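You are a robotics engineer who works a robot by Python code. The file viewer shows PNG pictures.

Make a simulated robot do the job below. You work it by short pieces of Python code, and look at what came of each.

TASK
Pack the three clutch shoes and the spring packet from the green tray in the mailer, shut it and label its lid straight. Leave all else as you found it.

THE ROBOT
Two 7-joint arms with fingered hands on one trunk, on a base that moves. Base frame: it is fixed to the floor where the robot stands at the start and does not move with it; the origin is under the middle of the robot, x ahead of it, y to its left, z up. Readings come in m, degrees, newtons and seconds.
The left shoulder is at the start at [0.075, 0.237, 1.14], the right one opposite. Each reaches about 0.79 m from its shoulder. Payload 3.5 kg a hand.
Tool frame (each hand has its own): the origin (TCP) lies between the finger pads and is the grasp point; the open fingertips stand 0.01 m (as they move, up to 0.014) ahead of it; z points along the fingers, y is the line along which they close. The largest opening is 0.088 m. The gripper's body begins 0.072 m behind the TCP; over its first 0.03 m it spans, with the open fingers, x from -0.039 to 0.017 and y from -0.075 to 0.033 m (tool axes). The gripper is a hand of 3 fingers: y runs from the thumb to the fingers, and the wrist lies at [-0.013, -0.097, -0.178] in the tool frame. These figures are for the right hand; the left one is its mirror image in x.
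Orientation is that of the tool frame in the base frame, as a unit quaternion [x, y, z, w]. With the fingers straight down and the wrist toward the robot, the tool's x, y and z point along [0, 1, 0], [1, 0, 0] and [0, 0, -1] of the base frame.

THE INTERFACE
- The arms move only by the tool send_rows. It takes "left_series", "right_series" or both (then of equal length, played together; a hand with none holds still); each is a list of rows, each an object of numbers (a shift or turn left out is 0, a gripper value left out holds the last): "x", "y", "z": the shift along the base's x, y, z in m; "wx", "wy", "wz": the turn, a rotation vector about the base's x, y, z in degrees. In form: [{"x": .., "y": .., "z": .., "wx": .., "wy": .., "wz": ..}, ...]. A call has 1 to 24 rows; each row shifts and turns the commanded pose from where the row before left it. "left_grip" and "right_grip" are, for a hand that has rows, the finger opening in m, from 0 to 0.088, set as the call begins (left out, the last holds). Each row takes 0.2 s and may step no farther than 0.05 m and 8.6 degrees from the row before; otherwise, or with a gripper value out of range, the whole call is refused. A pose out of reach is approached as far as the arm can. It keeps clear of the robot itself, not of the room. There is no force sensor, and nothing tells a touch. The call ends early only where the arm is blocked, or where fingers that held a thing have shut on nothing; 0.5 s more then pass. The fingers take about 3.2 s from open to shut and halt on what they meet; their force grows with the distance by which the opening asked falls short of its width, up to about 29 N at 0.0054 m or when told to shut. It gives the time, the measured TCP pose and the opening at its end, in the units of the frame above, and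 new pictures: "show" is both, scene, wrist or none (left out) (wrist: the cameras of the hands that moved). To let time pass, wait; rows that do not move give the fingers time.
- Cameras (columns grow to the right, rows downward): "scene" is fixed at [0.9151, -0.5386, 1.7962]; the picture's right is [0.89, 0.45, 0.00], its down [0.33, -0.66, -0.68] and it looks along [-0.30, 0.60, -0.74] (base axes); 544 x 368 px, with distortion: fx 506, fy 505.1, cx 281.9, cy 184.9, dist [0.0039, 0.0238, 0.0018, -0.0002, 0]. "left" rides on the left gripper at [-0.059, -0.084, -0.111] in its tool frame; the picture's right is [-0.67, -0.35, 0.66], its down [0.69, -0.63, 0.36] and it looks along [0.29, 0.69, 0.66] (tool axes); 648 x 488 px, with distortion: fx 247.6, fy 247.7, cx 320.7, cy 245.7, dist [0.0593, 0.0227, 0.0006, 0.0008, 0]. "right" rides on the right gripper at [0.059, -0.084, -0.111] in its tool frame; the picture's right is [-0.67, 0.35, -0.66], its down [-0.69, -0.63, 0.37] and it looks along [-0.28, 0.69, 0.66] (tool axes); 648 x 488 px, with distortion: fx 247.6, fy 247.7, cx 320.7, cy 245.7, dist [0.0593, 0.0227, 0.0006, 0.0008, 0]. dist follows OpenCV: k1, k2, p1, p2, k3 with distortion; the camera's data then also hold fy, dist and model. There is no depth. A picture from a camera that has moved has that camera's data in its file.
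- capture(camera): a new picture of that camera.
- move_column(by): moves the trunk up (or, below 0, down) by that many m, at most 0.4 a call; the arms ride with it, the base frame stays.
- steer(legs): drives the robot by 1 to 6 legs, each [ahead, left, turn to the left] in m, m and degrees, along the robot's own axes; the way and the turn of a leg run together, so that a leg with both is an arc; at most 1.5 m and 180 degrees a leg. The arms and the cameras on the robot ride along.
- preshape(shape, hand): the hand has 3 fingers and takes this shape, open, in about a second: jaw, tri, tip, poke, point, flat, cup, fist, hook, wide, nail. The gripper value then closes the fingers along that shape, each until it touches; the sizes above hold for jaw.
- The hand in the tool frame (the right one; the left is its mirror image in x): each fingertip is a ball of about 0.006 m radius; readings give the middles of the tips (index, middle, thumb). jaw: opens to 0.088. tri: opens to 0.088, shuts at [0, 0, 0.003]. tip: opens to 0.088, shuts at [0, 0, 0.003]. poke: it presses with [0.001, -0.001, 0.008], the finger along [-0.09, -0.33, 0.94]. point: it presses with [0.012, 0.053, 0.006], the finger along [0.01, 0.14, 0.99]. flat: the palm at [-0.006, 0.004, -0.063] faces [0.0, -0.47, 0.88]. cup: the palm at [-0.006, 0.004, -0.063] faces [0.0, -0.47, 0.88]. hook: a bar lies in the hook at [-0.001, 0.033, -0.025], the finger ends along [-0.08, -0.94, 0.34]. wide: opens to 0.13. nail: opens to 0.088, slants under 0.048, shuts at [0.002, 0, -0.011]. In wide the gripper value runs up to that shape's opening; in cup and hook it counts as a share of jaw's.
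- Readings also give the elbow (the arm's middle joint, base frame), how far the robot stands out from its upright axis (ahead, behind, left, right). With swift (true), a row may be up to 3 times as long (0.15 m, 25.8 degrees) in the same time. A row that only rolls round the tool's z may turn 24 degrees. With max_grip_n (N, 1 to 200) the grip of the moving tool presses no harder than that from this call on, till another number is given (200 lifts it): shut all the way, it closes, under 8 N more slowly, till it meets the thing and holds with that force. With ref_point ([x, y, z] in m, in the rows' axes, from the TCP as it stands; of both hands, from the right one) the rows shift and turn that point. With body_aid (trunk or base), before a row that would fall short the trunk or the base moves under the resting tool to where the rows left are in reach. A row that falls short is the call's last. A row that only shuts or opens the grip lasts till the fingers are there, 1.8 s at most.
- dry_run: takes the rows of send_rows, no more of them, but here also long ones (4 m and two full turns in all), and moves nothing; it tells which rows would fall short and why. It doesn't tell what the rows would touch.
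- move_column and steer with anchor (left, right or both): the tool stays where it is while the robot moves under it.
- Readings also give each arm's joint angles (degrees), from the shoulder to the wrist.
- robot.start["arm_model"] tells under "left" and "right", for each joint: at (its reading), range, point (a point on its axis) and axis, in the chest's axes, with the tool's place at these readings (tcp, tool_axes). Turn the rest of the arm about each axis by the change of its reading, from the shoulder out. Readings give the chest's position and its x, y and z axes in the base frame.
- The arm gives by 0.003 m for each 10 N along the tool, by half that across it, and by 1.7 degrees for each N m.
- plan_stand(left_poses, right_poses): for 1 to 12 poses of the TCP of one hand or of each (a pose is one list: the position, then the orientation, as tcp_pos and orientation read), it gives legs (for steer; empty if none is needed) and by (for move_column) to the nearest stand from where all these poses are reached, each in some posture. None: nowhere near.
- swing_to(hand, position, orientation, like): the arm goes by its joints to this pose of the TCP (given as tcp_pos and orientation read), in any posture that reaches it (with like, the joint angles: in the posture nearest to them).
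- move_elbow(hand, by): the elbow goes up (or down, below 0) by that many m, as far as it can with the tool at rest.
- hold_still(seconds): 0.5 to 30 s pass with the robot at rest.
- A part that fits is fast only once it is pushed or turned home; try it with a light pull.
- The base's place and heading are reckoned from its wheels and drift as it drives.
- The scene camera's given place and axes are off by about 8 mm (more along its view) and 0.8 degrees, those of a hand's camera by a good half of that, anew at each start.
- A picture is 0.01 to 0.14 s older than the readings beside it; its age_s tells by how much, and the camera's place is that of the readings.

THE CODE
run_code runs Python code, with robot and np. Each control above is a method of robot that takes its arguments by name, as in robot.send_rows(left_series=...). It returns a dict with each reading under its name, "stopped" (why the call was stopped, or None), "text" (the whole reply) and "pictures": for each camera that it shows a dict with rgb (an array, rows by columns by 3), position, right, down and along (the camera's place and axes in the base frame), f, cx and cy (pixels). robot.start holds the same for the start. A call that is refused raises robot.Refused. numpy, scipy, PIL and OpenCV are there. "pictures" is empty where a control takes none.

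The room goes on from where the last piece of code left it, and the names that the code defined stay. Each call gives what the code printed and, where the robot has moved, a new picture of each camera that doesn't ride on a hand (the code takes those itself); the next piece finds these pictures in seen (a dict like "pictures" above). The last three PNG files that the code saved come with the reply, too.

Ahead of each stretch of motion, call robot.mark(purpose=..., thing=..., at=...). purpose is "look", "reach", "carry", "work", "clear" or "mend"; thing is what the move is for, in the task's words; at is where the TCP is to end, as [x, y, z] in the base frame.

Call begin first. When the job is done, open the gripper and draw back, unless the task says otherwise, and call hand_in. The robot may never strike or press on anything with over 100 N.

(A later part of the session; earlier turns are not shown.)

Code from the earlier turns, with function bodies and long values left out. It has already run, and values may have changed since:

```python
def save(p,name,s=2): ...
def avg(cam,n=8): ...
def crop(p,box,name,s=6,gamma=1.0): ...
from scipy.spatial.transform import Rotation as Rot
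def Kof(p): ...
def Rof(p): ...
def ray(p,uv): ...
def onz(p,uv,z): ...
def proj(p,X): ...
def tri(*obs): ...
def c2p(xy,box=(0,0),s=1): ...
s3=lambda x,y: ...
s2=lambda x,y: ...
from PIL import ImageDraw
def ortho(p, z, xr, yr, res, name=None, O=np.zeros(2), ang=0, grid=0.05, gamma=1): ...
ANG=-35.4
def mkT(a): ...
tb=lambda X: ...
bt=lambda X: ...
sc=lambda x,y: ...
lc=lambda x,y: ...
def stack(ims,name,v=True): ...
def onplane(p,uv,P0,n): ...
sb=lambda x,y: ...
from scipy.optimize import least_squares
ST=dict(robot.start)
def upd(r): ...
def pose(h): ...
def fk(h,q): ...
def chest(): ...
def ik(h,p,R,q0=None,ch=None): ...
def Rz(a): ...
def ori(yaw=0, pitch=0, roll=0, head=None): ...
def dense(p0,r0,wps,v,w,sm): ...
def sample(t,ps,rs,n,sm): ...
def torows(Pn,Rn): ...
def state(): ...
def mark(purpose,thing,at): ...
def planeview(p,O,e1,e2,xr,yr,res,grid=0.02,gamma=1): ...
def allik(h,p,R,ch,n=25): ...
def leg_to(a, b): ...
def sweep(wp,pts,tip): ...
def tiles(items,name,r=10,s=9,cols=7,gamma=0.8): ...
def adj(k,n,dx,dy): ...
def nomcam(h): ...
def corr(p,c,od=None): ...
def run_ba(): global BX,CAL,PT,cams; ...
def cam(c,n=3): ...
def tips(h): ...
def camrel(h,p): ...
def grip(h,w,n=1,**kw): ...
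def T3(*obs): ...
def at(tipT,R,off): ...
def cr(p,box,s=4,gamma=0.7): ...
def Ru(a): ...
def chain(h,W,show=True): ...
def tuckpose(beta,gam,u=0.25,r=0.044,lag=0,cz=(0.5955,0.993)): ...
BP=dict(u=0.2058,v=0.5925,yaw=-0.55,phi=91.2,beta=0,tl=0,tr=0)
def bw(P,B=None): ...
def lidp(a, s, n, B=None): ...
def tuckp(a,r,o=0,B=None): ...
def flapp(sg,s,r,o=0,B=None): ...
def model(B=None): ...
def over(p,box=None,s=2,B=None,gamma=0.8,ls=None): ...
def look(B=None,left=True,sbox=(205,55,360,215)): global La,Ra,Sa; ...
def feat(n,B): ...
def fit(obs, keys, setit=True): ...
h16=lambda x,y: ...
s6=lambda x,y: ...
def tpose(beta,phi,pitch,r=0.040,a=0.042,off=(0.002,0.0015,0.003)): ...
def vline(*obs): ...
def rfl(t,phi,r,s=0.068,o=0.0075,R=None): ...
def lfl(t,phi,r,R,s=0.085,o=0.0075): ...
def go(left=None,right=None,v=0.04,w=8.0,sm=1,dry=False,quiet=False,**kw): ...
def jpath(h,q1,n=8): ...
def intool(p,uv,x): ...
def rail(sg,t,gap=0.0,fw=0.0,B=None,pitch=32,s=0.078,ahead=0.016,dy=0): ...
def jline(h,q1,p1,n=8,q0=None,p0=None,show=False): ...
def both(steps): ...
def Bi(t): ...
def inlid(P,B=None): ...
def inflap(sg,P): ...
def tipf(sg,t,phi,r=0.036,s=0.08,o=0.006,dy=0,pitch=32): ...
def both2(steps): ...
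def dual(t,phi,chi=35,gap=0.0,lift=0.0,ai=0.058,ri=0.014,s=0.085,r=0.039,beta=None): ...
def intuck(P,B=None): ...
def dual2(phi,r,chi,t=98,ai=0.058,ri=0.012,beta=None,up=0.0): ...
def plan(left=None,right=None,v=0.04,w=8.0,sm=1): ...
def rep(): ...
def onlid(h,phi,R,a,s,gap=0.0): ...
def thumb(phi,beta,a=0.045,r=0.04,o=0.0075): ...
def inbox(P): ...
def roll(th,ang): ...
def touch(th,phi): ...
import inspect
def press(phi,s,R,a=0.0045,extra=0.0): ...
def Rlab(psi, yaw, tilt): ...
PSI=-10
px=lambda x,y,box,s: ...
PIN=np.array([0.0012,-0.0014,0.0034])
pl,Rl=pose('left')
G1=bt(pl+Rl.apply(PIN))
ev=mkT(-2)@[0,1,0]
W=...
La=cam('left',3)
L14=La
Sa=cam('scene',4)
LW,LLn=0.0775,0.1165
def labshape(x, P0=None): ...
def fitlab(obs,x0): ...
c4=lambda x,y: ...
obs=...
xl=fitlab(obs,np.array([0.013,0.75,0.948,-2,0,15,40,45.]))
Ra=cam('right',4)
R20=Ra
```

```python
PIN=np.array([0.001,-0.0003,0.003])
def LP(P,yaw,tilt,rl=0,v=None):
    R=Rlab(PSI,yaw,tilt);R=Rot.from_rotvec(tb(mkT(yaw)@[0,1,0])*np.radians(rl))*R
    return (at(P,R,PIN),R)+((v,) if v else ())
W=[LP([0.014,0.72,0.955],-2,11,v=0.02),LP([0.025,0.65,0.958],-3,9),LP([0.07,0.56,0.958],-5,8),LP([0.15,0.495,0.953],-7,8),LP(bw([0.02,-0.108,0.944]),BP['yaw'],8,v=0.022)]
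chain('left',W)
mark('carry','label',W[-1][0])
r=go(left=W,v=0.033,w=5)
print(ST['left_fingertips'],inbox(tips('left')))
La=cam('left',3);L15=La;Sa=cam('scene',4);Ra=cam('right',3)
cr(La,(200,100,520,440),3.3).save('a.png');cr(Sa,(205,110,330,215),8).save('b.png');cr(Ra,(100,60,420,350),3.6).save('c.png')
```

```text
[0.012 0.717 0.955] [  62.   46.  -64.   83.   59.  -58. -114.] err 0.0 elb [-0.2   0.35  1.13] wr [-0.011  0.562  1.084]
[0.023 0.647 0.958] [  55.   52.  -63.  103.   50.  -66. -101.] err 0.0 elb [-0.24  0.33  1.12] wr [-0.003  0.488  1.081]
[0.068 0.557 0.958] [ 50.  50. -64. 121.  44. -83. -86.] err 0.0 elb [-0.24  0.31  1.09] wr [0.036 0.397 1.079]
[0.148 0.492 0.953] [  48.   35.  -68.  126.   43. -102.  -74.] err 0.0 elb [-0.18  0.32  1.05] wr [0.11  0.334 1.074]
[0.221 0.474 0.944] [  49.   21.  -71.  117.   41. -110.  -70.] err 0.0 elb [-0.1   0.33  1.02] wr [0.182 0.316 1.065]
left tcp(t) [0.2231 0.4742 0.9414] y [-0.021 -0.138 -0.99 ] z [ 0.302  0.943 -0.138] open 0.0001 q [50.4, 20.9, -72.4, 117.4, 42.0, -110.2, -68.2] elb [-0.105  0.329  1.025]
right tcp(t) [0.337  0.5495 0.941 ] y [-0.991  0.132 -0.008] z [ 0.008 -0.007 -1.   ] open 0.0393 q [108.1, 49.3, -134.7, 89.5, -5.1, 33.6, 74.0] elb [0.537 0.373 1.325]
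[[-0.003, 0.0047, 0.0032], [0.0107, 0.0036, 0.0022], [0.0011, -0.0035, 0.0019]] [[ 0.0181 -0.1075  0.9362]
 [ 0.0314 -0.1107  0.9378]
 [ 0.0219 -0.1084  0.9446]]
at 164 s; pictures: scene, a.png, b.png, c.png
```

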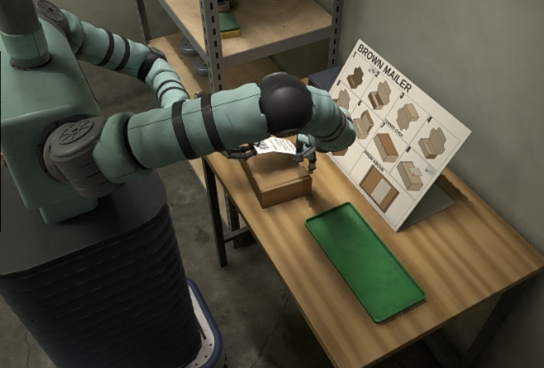

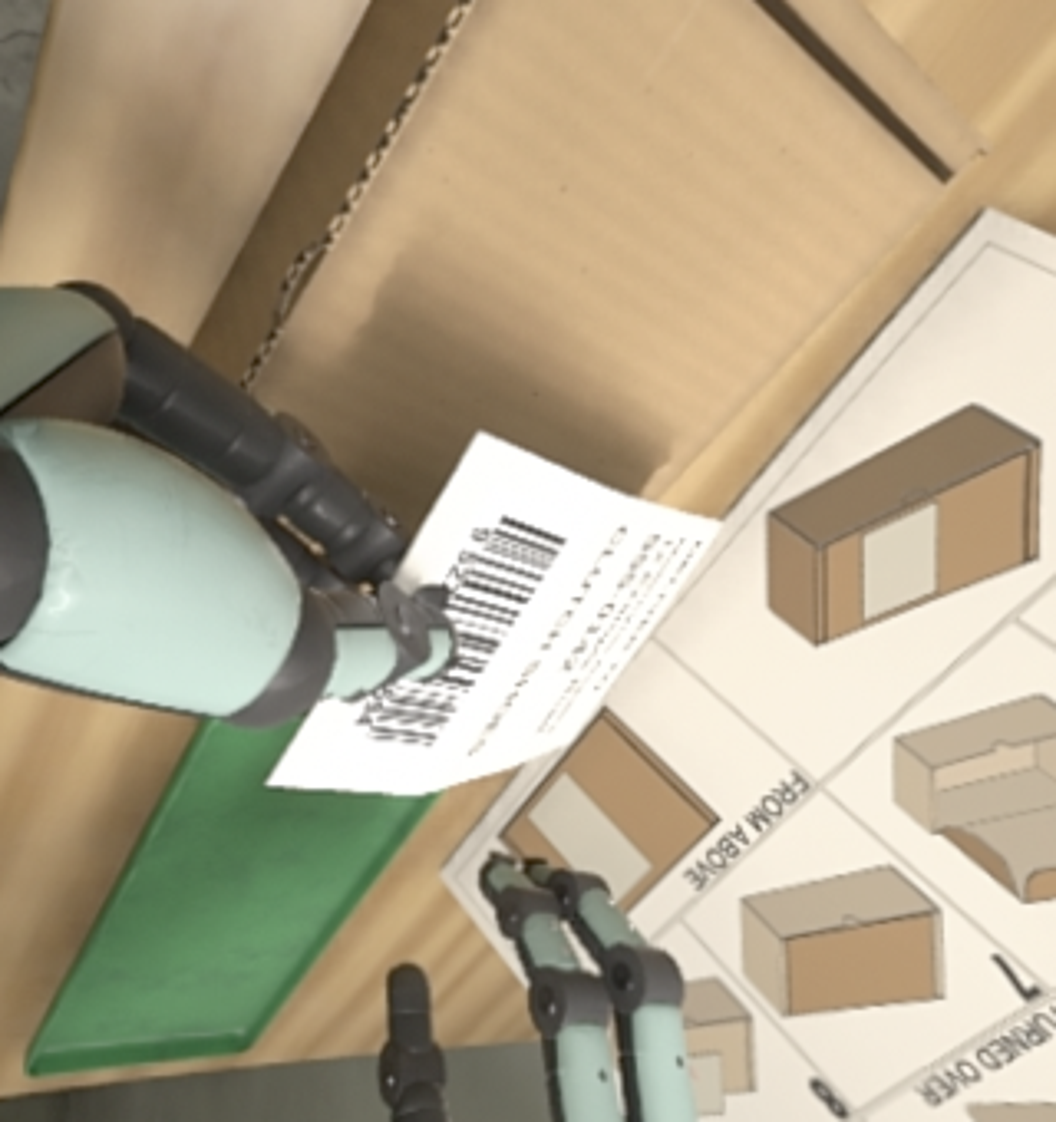

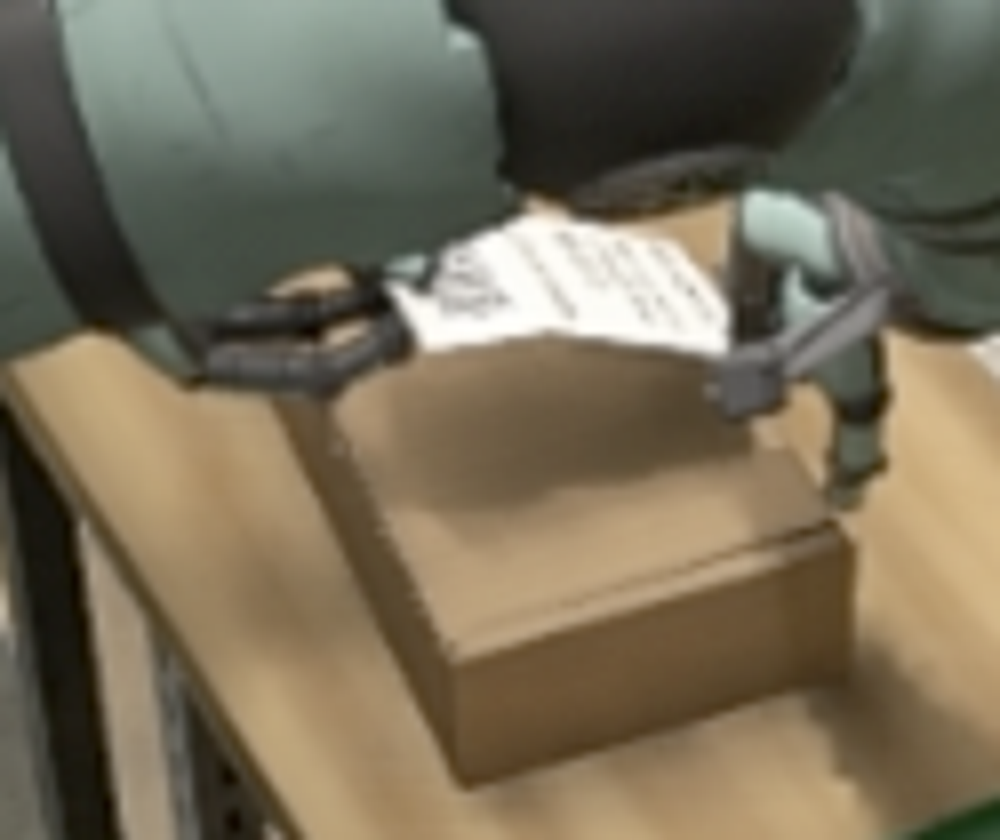

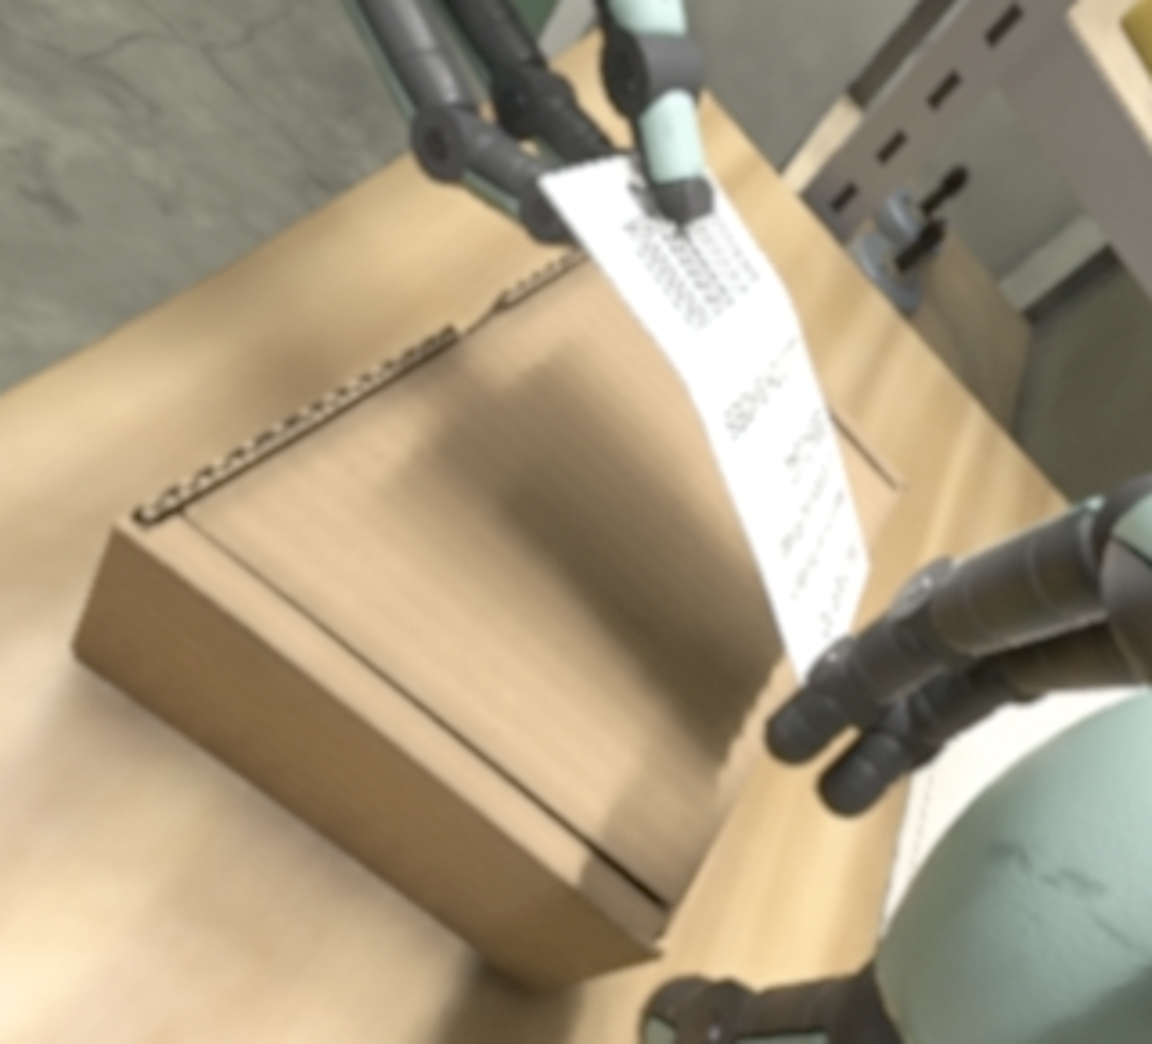

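```python
R21=Ra;S21=Sa
cl=lambda x,y:px(x,y,(200,100),3.3);c_r=lambda x,y:px(x,y,(100,60),3.6);cs=lambda x,y:px(x,y,(205,110),8)
def T(*o):
    X,e=tri(*o);return inbox(bt(X)).round(4),e
print('FR',T((La,cl(266,786)),(Ra,c_r(538,180))),T((La,cl(266,786)),(Sa,cs(420,351))))
print('KR',T((La,cl(421,795)),(Ra,c_r(686,386))))
print('KL',T((La,cl(632,494)),(Ra,c_r(792,298))))
print('BL',T((La,cl(724,521)),(Ra,c_r(871,566))),T((La,cl(724,521)),(Sa,cs(668,240))))
print('BR',T((La,cl(566,749)),(Ra,c_r(812,700))))
over(La,s=1.8).save('a.png');cr(La,(330,40,520,200),6).save('b.png');cr(La,(260,210,440,360),6.5,gamma=2.5).save('c.png')
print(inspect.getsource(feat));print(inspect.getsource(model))
```

```text
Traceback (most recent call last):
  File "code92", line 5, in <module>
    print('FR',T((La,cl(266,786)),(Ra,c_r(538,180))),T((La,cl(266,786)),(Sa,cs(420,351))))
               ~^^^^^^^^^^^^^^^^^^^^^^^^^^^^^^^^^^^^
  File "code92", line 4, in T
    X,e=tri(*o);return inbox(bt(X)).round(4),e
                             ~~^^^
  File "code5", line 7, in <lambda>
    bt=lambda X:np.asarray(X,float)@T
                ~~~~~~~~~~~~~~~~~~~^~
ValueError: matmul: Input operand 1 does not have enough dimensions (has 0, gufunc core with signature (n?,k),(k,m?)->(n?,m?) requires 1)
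at 164 s; pictures: none, as the robot has not moved
```

```python
T=mkT(ANG);print(bt(pose('left')[0]))
def TB(*o):
    X,e=tri(*o);return inbox(bt(X)).round(4),e
print('FR',TB((La,cl(266,786)),(Ra,c_r(538,180))),TB((La,cl(266,786)),(Sa,cs(420,351))))
print('KR',TB((La,cl(421,795)),(Ra,c_r(686,386))))
print('KL',TB((La,cl(632,494)),(Ra,c_r(792,298))))
print('BL',TB((La,cl(724,521)),(Ra,c_r(871,566))),TB((La,cl(724,521)),(Sa,cs(668,240))))
print('BR',TB((La,cl(566,749)),(Ra,c_r(812,700))))
over(La,s=1.8).save('a.png');cr(La,(330,40,520,200),6).save('b.png');cr(La,(260,210,440,360),6.5,gamma=2.5).save('c.png')
```

```text
[0.2231 0.4742 0.9414]
FR (array([ 0.0634, -0.1165,  0.9486]), [0.0001, 0.0001]) (array([ 0.0611, -0.1197,  0.9499]), [0.0016, 0.0016])
KR (array([ 0.0641, -0.0787,  0.9441]), [0.0007, 0.0007])
KL (array([-0.0132, -0.0764,  0.9291]), [0.0013, 0.0013])
BL (array([-0.006 , -0.0098,  0.8975]), [0.0006, 0.0006]) (array([-0.0069, -0.0137,  0.9005]), [0.0007, 0.0007])
BR (array([ 0.0684, -0.0153,  0.9165]), [0.0013, 0.0013])
at 164 s; pictures: a.png, b.png, c.png
```

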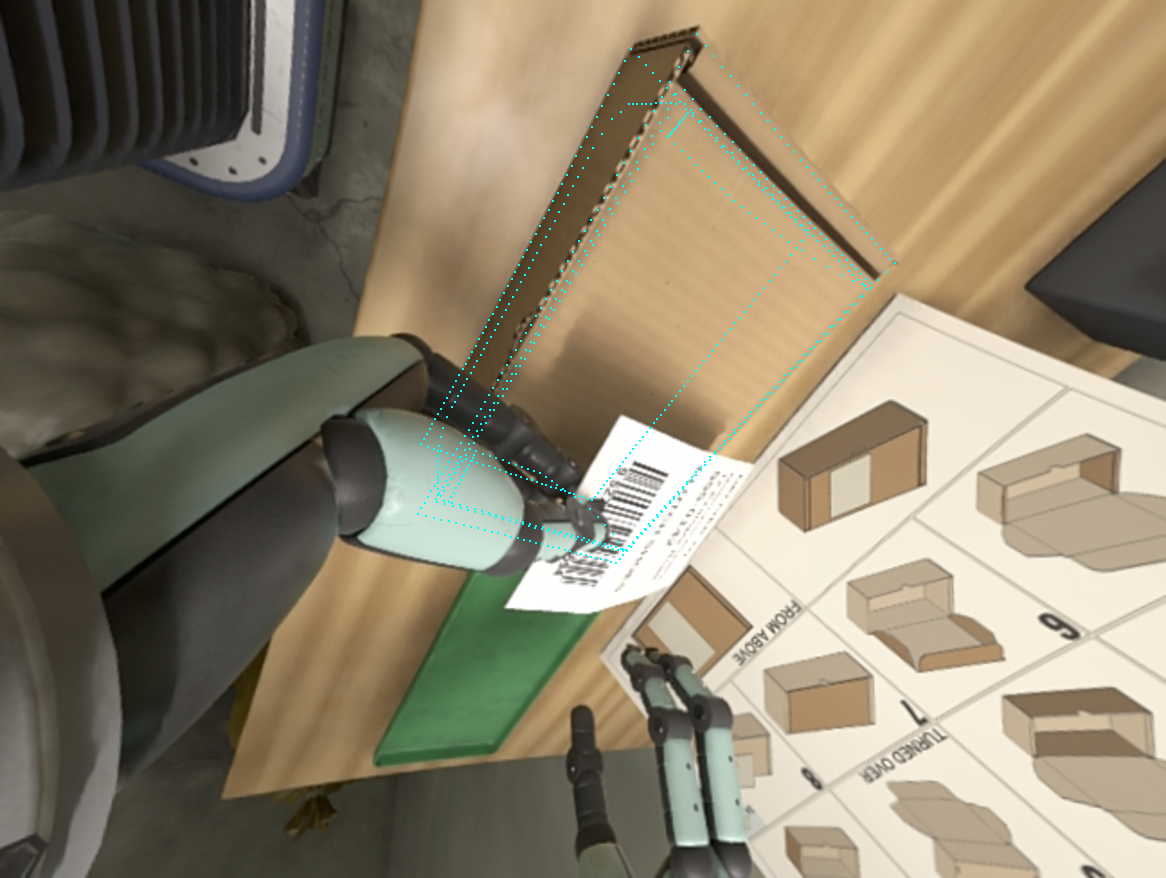

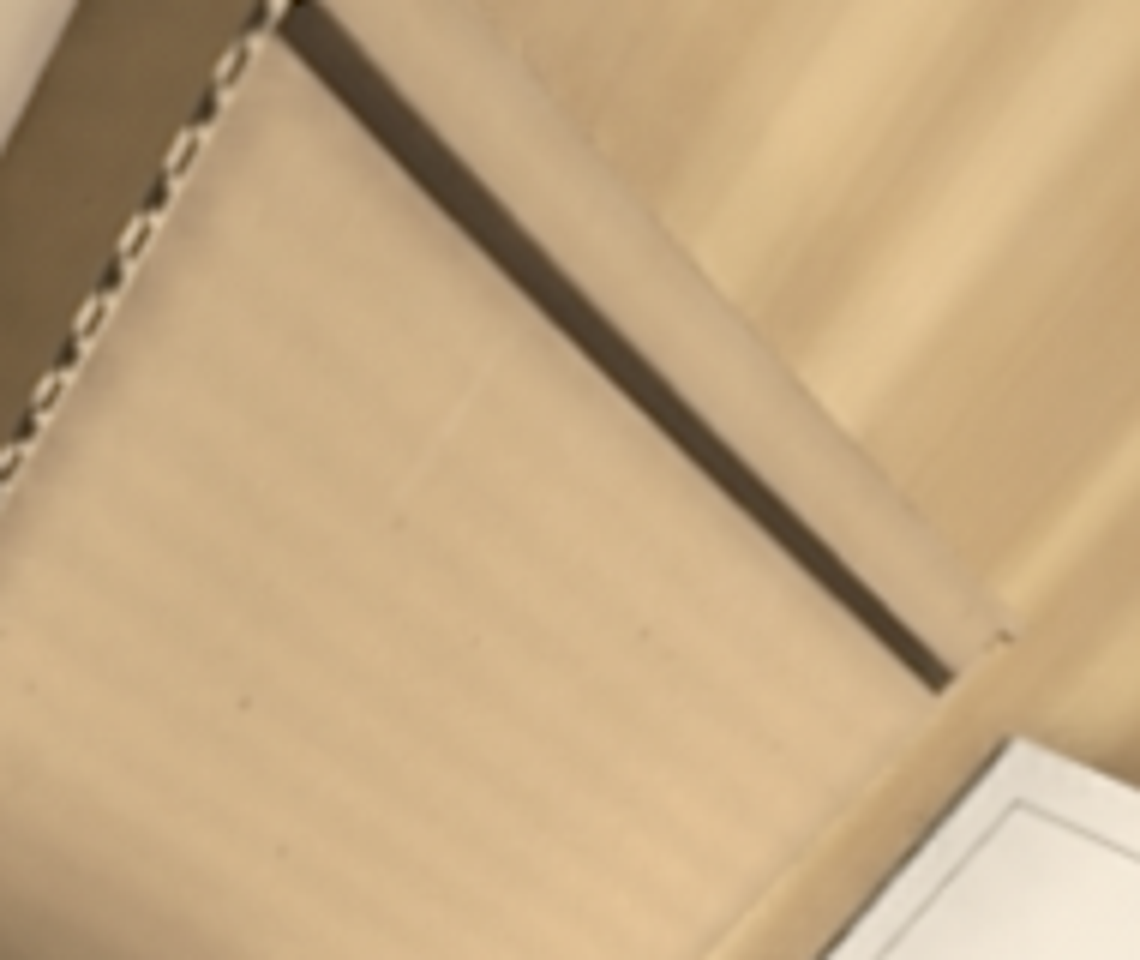

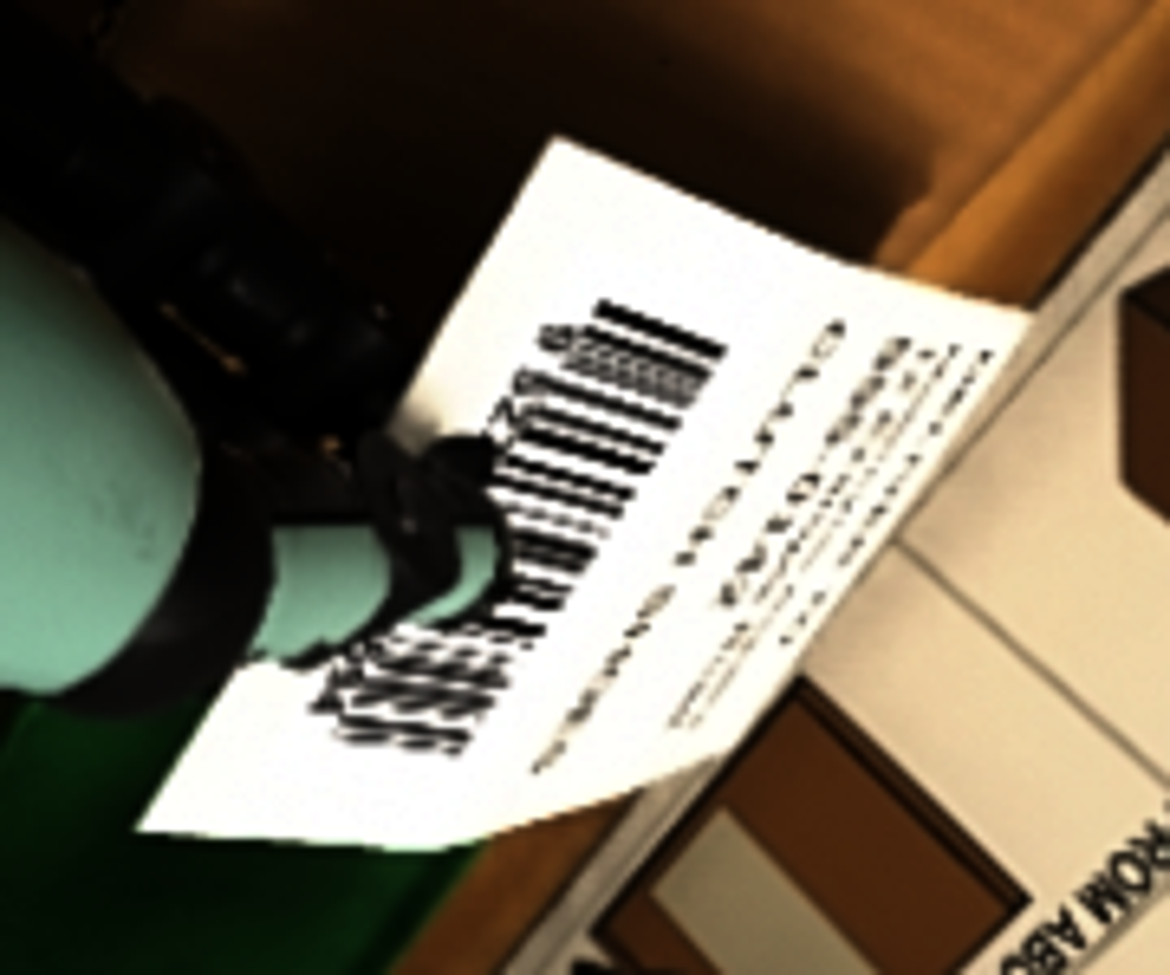

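```python
c6=lambda x,y:px(x,y,(260,210),6.5)
def labshape(x):
    # front centre(3), yaw, roll, slope1, slope2, first length, far twist
    M=Rot.from_euler('ZY',[x[3],x[4]],degrees=True);dv=lambda a:np.array([0,np.cos(np.radians(a)),-np.sin(np.radians(a))])
    c=[np.zeros(3),x[7]*dv(x[5])];c.append(c[1]+(LLn-x[7])*dv(x[6]))
    w=[np.array([LW/2,0,0])]*2+[Rot.from_rotvec(dv(x[6])*np.radians(x[8])).apply([LW/2,0,0])]
    return np.array([[x[:3]+M.apply(c[i]+s*w[i]) for s in(-1,1)] for i in range(3)])
def fitlab(obs,x0):
    def f(x):
        N=bw(labshape(x));r=[]
        for p,n,uv in obs:
            if isinstance(n,list):
                a,b=tb(N[n[0]]),tb(N[n[1]]);o,d=ray(p,uv);m=np.cross(a-o,b-o);r.append(p['f']*d@m/np.linalg.norm(m))
            else: r+=list(proj(p,tb(N[n]))[0]-uv)
        return np.r_[r,x[8]*0.3]
    s=least_squares(f,x0,x_scale=[.001]*3+[1]*4+[.001,1],loss='soft_l1');print(s.x.round(4),s.fun.round(1));return s.x
obs=[(La,(0,0),c6(555,134)),(La,(0,1),c6(134,830)),(La,(2,0),c6(1037,312)),(La,(2,1),c6(730,750)),(La,(1,1),c6(440,851)),(La,(1,0),c6(830,258)),
 (Ra,(0,1),c_r(538,180)),(Ra,(1,1),c_r(686,386)),(Ra,(1,0),c_r(792,298)),(Ra,(2,0),c_r(871,566)),(Ra,[(1,1),(2,1)],c_r(800,675)),(Ra,[(2,0),(2,1)],c_r(850,630)),(Ra,[(0,0),(0,1)],c_r(620,156)),(Ra,[(0,0),(1,0)],c_r(720,178))]
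xl=fitlab(obs,np.array([0.025,-0.117,0.942,-1,-11,6,25,0.04,0.]));print(labshape(xl).round(4))
cb=lambda x,y:px(x,y,(330,40),6);c20=lambda x,y:px(x,y,(100,90),4)
print('back-left lid corner',TB((La,cb(945,685)),(R20,c20(1000,422))))
print('front-left lid corner',TB((La,cb(283,25)),(R20,c20(722,123))))
print('FL top outer',TB((La,px(698,28,(0,0),1.8)),(R20,c20(736,99))))
print('notch L',TB((La,cl(313,247)),(R20,c20(562,207))))
pl,Rl=pose('left')
for n,a,b in (('PIP',(440,146),(328,382)),('DIP',(545,215),(395,338))):
    X,e=tri((Ra,c_r(*a)),(Sa,cs(*b)));print(n,inbox(bt(X)),e,'tool',Rl.inv().apply(X-pl))
```

```text
[  0.0246  -0.1168   0.9412  -0.3565 -10.8393   6.6378  25.4455   0.0388  -0.7782] [-0.2  0.3  0.1 -0.3 -0.8 -0.2  0.1 -0.6 -0.5 -0.5 -0.2  0.1 -0.2 -1.   1.7  0.4  0.3 -1.3  0.7  1.9 -0.1  1.5  0.1 -0.4 -0.2]
[[[-0.0134 -0.1165  0.9339]
  [ 0.0627 -0.117   0.9485]]

 [[-0.0123 -0.0779  0.9295]
  [ 0.0638 -0.0784  0.9441]]

 [[-0.0055 -0.0081  0.8963]
  [ 0.0704 -0.0081  0.9118]]]
back-left lid corner (array([-0.101 ,  0.0002,  0.8644]), [0.0003, 0.0003])
front-left lid corner (array([-0.0996, -0.1283,  0.8593]), [0.0007, 0.0007])
FL top outer (array([-0.1108, -0.1314,  0.8616]), [0.0004, 0.0004])
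notch L (array([-0.0103, -0.1319,  0.8637]), [0.0015, 0.0015])
PIP [ 0.0331 -0.1424  0.9166] [0.001, 0.001] tool [ 0.0174  0.029  -0.0255]
DIP [ 0.0323 -0.1202  0.9251] [0.0022, 0.0022] tool [ 0.0129  0.0175 -0.0051]
at 164 s; pictures: none, as the robot has not moved
```

```python
for n,q,z in (('FRlid',(198,450),0.861),('BRlid',(742,888),0.864),('FLlid',(722,122),0.8605),('BLlid',(1000,422),0.864),('FRout',(125,463),0.8635),('BRout',(738,942),0.8635),('FRwall',(150,450),0.8635),('FLwall',(736,101),0.8635)):
    print(n,inbox(bt(onz(R20,c20(*q),z))).round(4))
pl,Rl=pose('left');NT=Rl.inv().apply(tb(bw(labshape(xl))).reshape(-1,3)-pl)
def lab_at(w): return inbox(bt(w[0]+w[1].apply(NT))).reshape(3,2,3)
def solve(x):
    N=lab_at(LP(bw(x[:3]),BP['yaw']+x[3],8,x[4]));e=N[2,1]-N[2,0];c=N.mean(1)
    return np.r_[(c[2]-[0.0195,-0.006,0.8705])*1e3,e[2]*1e3,e[1]*1e3,(c[2,0]-c[0,0])*1e3]
s=least_squares(solve,[0.02,-0.108,0.91,0,11],x_scale=[.001]*3+[1,1]);xh=s.x;print(xh,s.fun.round(1))
w=LP(bw(xh[:3]),BP['yaw']+xh[3],8,xh[4]);print(lab_at(w).round(4))
mark('carry','label',w[0])
r=go(left=[LP(bw(xh[:3]+[0,0,0.012]),BP['yaw']+xh[3],8,xh[4]),w+(0.005,)],v=0.008,w=4)
print(ST['left_fingertips'],inbox(tips('left')),lab_at(pose('left')).round(4))
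def labov(p,box,s,N,gamma=1.3):
    im=cr(p,box,s,gamma);d=ImageDraw.Draw(im)
    for x,y in (proj(p,tb(bw(N.reshape(-1,3))))-box[:2]+.5)*s-.5: d.ellipse([x-3,y-3,x+3,y+3],outline=(255,0,0))
    return im
La=cam('left',3);Sa=cam('scene',4);Ra=cam('right',3);N=lab_at(pose('left'))
labov(La,(260,190,480,360),5.5,N).save('a.png');labov(Ra,(200,110,380,300),6,N).save('b.png');labov(Sa,(225,125,325,215),10,N).save('c.png')
```

```text
FRlid [ 0.0988 -0.1271  0.861 ]
BRlid [ 0.0984 -0.0002  0.864 ]
FLlid [-0.0973 -0.1287  0.8605]
BLlid [-0.1012  0.0001  0.864 ]
FRout [ 0.1097 -0.13    0.8635]
BRout [0.1078 0.005  0.8635]
FRwall [ 0.1054 -0.1299  0.8635]
FLwall [-0.1064 -0.1307  0.8635]
[ 0.0168 -0.1057  0.9091 -0.0289 11.7242] [-0.   0.   0.  -0.   0.1  0.1]
[[[-0.0193 -0.1145  0.9089]
  [ 0.0582 -0.1149  0.908 ]]

 [[-0.0192 -0.0759  0.9044]
  [ 0.0583 -0.0763  0.9034]]

 [[-0.0192 -0.006   0.8705]
  [ 0.0582 -0.006   0.8705]]]
left tcp(t) [0.2167 0.4764 0.9126] y [-0.214 -0.107 -0.971] z [ 0.267  0.95  -0.163] open 0.0001 q [50.5, 17.6, -76.3, 111.0, 42.9, -117.1, -69.4] elb [-0.086  0.326  1.021]
right tcp(t) [0.3371 0.5496 0.941 ] y [-0.991  0.132 -0.008] z [ 0.008 -0.007 -1.   ] open 0.0393 q [108.1, 49.3, -134.7, 89.5, -5.1, 33.6, 74.0] elb [0.537 0.373 1.325]
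[[-0.003, 0.0047, 0.0032], [0.0107, 0.0036, 0.0022], [0.0016, -0.0031, 0.0015]] [[ 0.0104 -0.1062  0.908 ]
 [ 0.0238 -0.1094  0.9069]
 [ 0.0162 -0.1076  0.9151]] [[[-0.0209 -0.1154  0.912 ]
  [ 0.0566 -0.1155  0.9112]]

 [[-0.0209 -0.0768  0.9077]
  [ 0.0566 -0.0769  0.9069]]

 [[-0.0211 -0.0067  0.8742]
  [ 0.0564 -0.0064  0.8744]]]
at 166 s; pictures: scene, a.png, b.png, c.png
```

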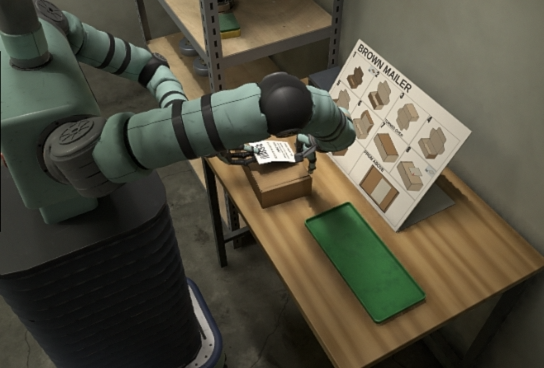

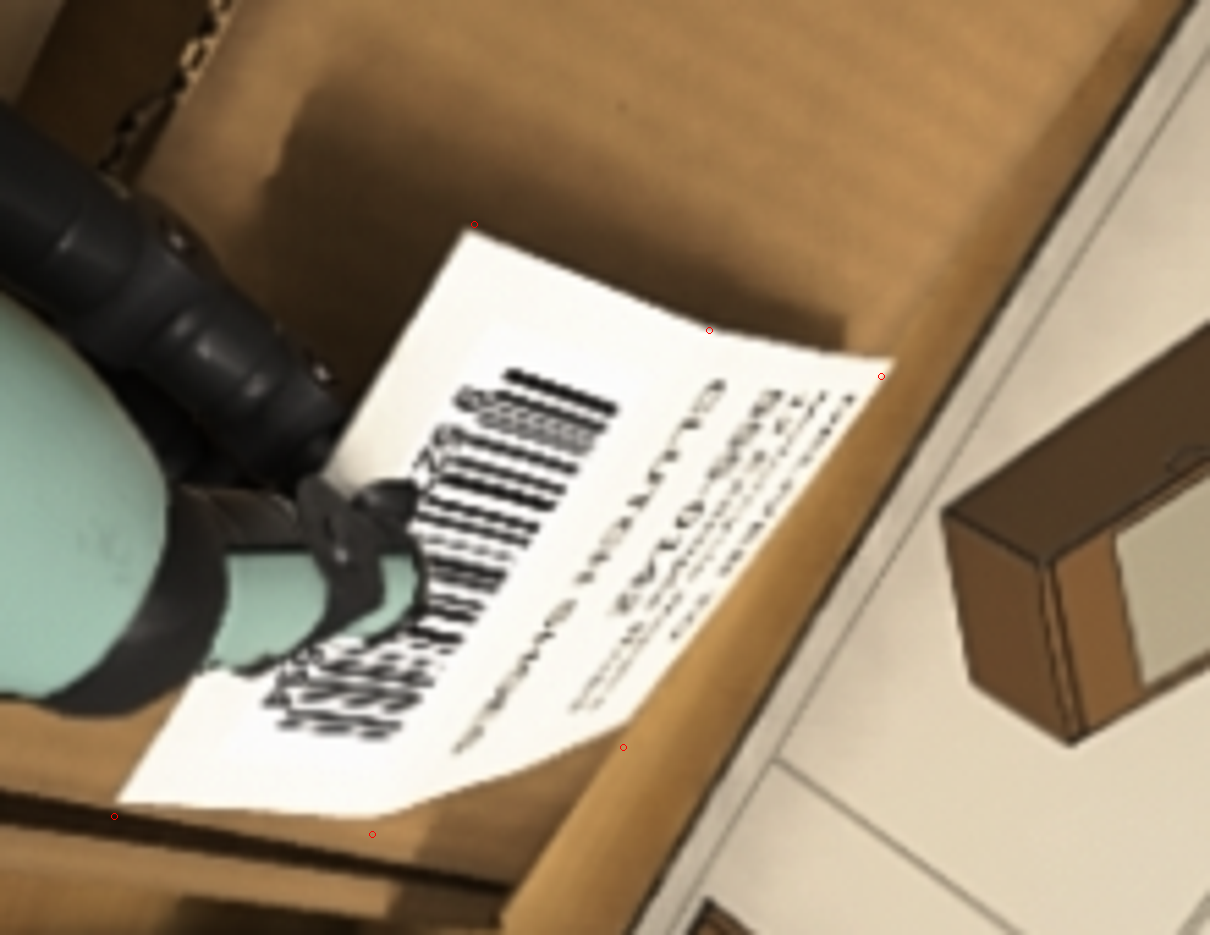

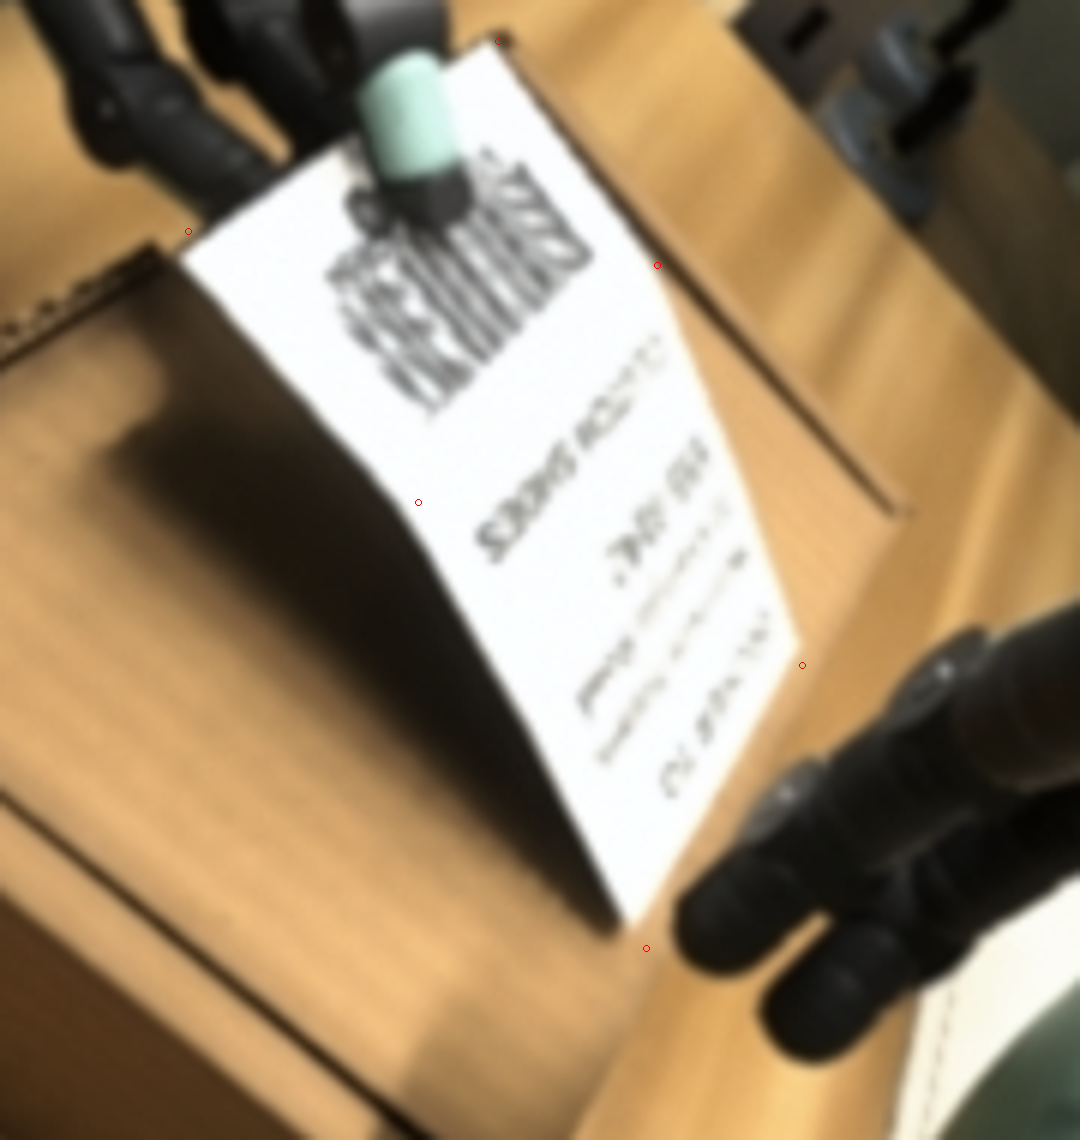

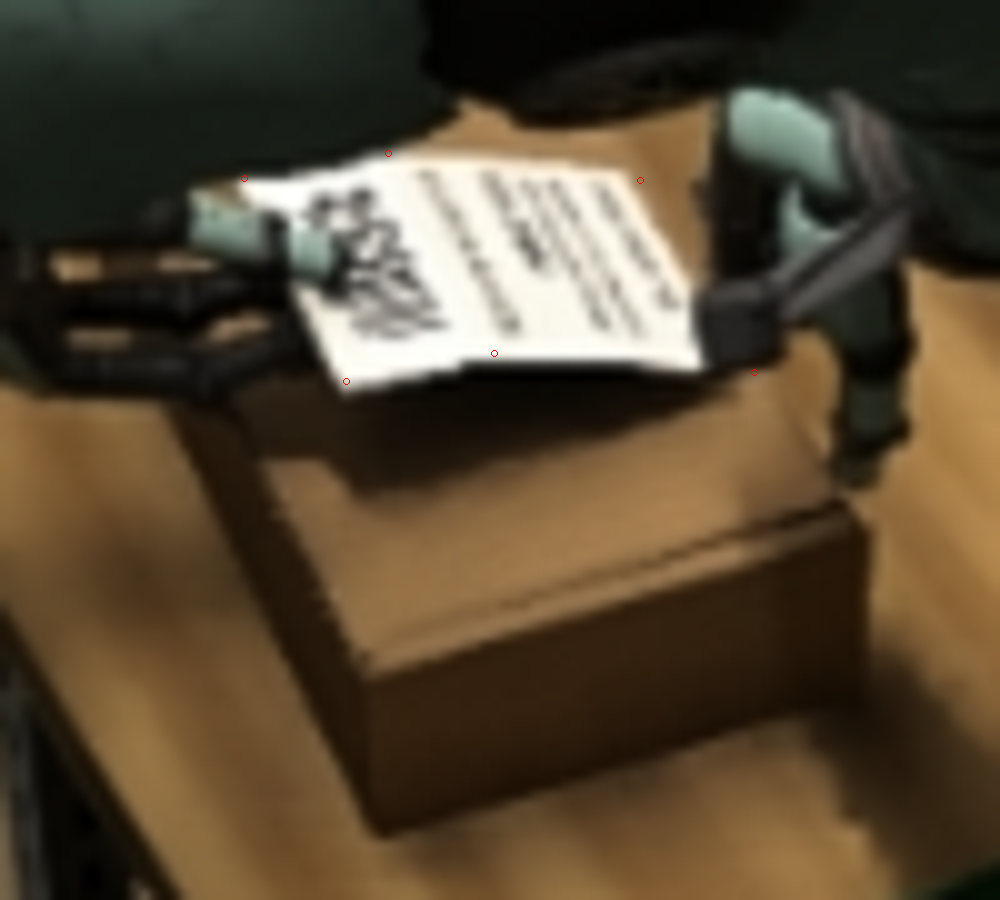

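```python
ca=lambda x,y:px(x,y,(260,190),5.5);cb=lambda x,y:px(x,y,(200,110),6)
PL={(0,0):ca(466,229),(0,1):ca(116,802),(2,0):ca(898,358),(2,1):ca(629,720),(1,1):ca(375,817),(1,0):ca(705,329)}
PR={(0,0):cb(497,38),(0,1):cb(178,260),(2,0):cb(802,645),(2,1):cb(629,935),(1,1):cb(400,508),(1,0):cb(660,272)}
for k in PL: print(k,TB((La,PL[k]),(Ra,PR[k])))
obs=[(La,k,PL[k]) for k in PL]+[(Ra,k,PR[k]) for k in PR]
xl=fitlab(obs,np.array([0.02,-0.117,0.912,0,0,6,25,0.04,0.]));print(labshape(xl).round(4))
for z in (0.866,0.870,0.874): print(z,[inbox(bt(onz(Ra,PR[k],z))).round(4) for k in [(2,0),(2,1)]])
over(La,s=1.8,gamma=1).save('a.png')
```

```text
(0, 0) (array([-0.0202, -0.1159,  0.9123]), [0.0003, 0.0003])
(0, 1) (array([ 0.0575, -0.1143,  0.9078]), [0.0003, 0.0003])
(2, 0) (array([-0.0248, -0.0087,  0.8754]), [0.0008, 0.0008])
(2, 1) (array([ 0.0529, -0.0074,  0.8711]), [0.0015, 0.0015])
(1, 1) (array([ 0.0561, -0.0771,  0.9044]), [0.0011, 0.0011])
(1, 0) (array([-0.0208, -0.0762,  0.9069]), [0.0004, 0.0004])
[ 0.0186 -0.1154  0.9101  1.2459  3.1751  5.5048 25.5538  0.0383 -0.0242] [-0.   0.  -0.4 -0.2 -0.7  0.1 -0.8 -0.5 -1.  -0.   0.6 -0.1 -0.6 -0.3  0.5 -0.4  1.   0.9  2.3  1.1  2.   1.  -0.6 -2.9 -0. ]
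[[[-0.0201 -0.1162  0.9123]
  [ 0.0573 -0.1145  0.908 ]]

 [[-0.0211 -0.0781  0.9086]
  [ 0.0562 -0.0764  0.9043]]

 [[-0.0245 -0.0076  0.8749]
  [ 0.0528 -0.0059  0.8706]]]
0.866 [array([-0.0362, -0.0056,  0.866 ]), array([ 0.0499, -0.0067,  0.866 ])]
0.87 [array([-0.0309, -0.0072,  0.87  ]), array([ 0.0533, -0.0083,  0.87  ])]
0.874 [array([-0.0256, -0.0088,  0.874 ]), array([ 0.0566, -0.0099,  0.874 ])]
at 166 s; pictures: a.png
```

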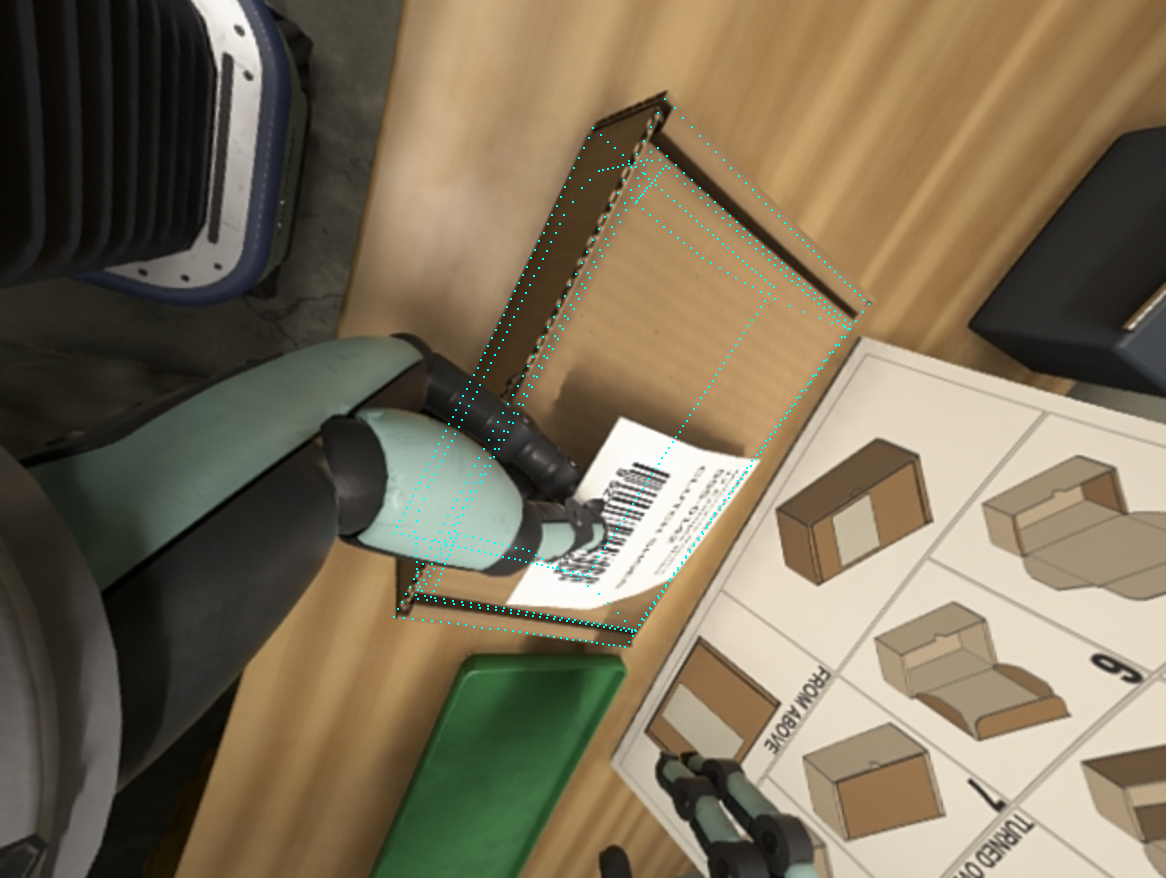

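```python
pl,Rl=pose('left');Nw=labshape(xl);KT=Rl.inv().apply(tb(bw(Nw[1].mean(0)))-pl)
axA=tb(mkT(BP['yaw'])@[1,0,0]);axB=tb(mkT(BP['yaw'])@[0,1,0])
Rc=Rot.from_rotvec(axB*np.radians(-2.6))*Rz(-0.9)*Rl
def lay(dt,s2,a=0.0195,bf=-0.0058):
    R=Rot.from_rotvec(-axA*np.radians(dt))*Rc
    return at(bw([a,bf-0.0782*np.cos(np.radians(s2)),0.865+0.0782*np.sin(np.radians(s2))]),R,KT),R
W=[lay(0,25.5),lay(8,18.5),lay(17,11.5)]
ENV=np.array([[0.012,0.0175,-0.005],[0.014,0.023,-0.015],[0.016,0.029,-0.0255]])
for p,R in W: print(inbox(bt(p+R.apply(PIN))).round(4),inbox(bt(p+R.apply(ENV))).round(4).tolist())
mark('carry','label',W[-1][0])
r=go(left=W,v=0.003,w=2.5)
print(ST['left_fingertips'],inbox(tips('left')))
La=cam('left',3);Sa=cam('scene',4);Ra=cam('right',3)
cr(La,(260,190,500,380),5,1.2).save('a.png');cr(Ra,(190,110,380,300),6,1.0).save('b.png');cr(Sa,(225,125,325,215),10,0.9).save('c.png')
```

```text
[ 0.0165 -0.1055  0.9043] [[0.0231, -0.1176, 0.8867], [0.0226, -0.1285, 0.8826], [0.0219, -0.1399, 0.8781]]
[ 0.0165 -0.108   0.8994] [[0.0231, -0.1225, 0.8837], [0.0226, -0.1338, 0.8812], [0.0219, -0.1457, 0.8783]]
[ 0.0165 -0.1086  0.8945] [[0.0231, -0.1254, 0.8812], [0.0226, -0.1369, 0.8805], [0.0219, -0.1491, 0.8795]]
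left tcp(t) [0.219  0.4754 0.8944] y [-0.212 -0.388 -0.897] z [ 0.281  0.855 -0.436] open 0.0001 q [51.9, 17.9, -69.0, 107.8, 62.1, -114.7, -75.1] elb [-0.086  0.337  1.031]
right tcp(t) [0.337  0.5495 0.9409] y [-0.991  0.132 -0.008] z [ 0.008 -0.007 -1.   ] open 0.0393 q [108.0, 49.3, -134.7, 89.5, -5.1, 33.6, 74.0] elb [0.537 0.373 1.325]
[[-0.003, 0.0047, 0.0032], [0.0107, 0.0036, 0.0022], [0.0021, -0.0034, 0.0023]] [[ 0.013  -0.1083  0.889 ]
 [ 0.0264 -0.1118  0.8894]
 [ 0.0191 -0.1069  0.8963]]
at 168 s; pictures: scene, a.png, b.png, c.png
```

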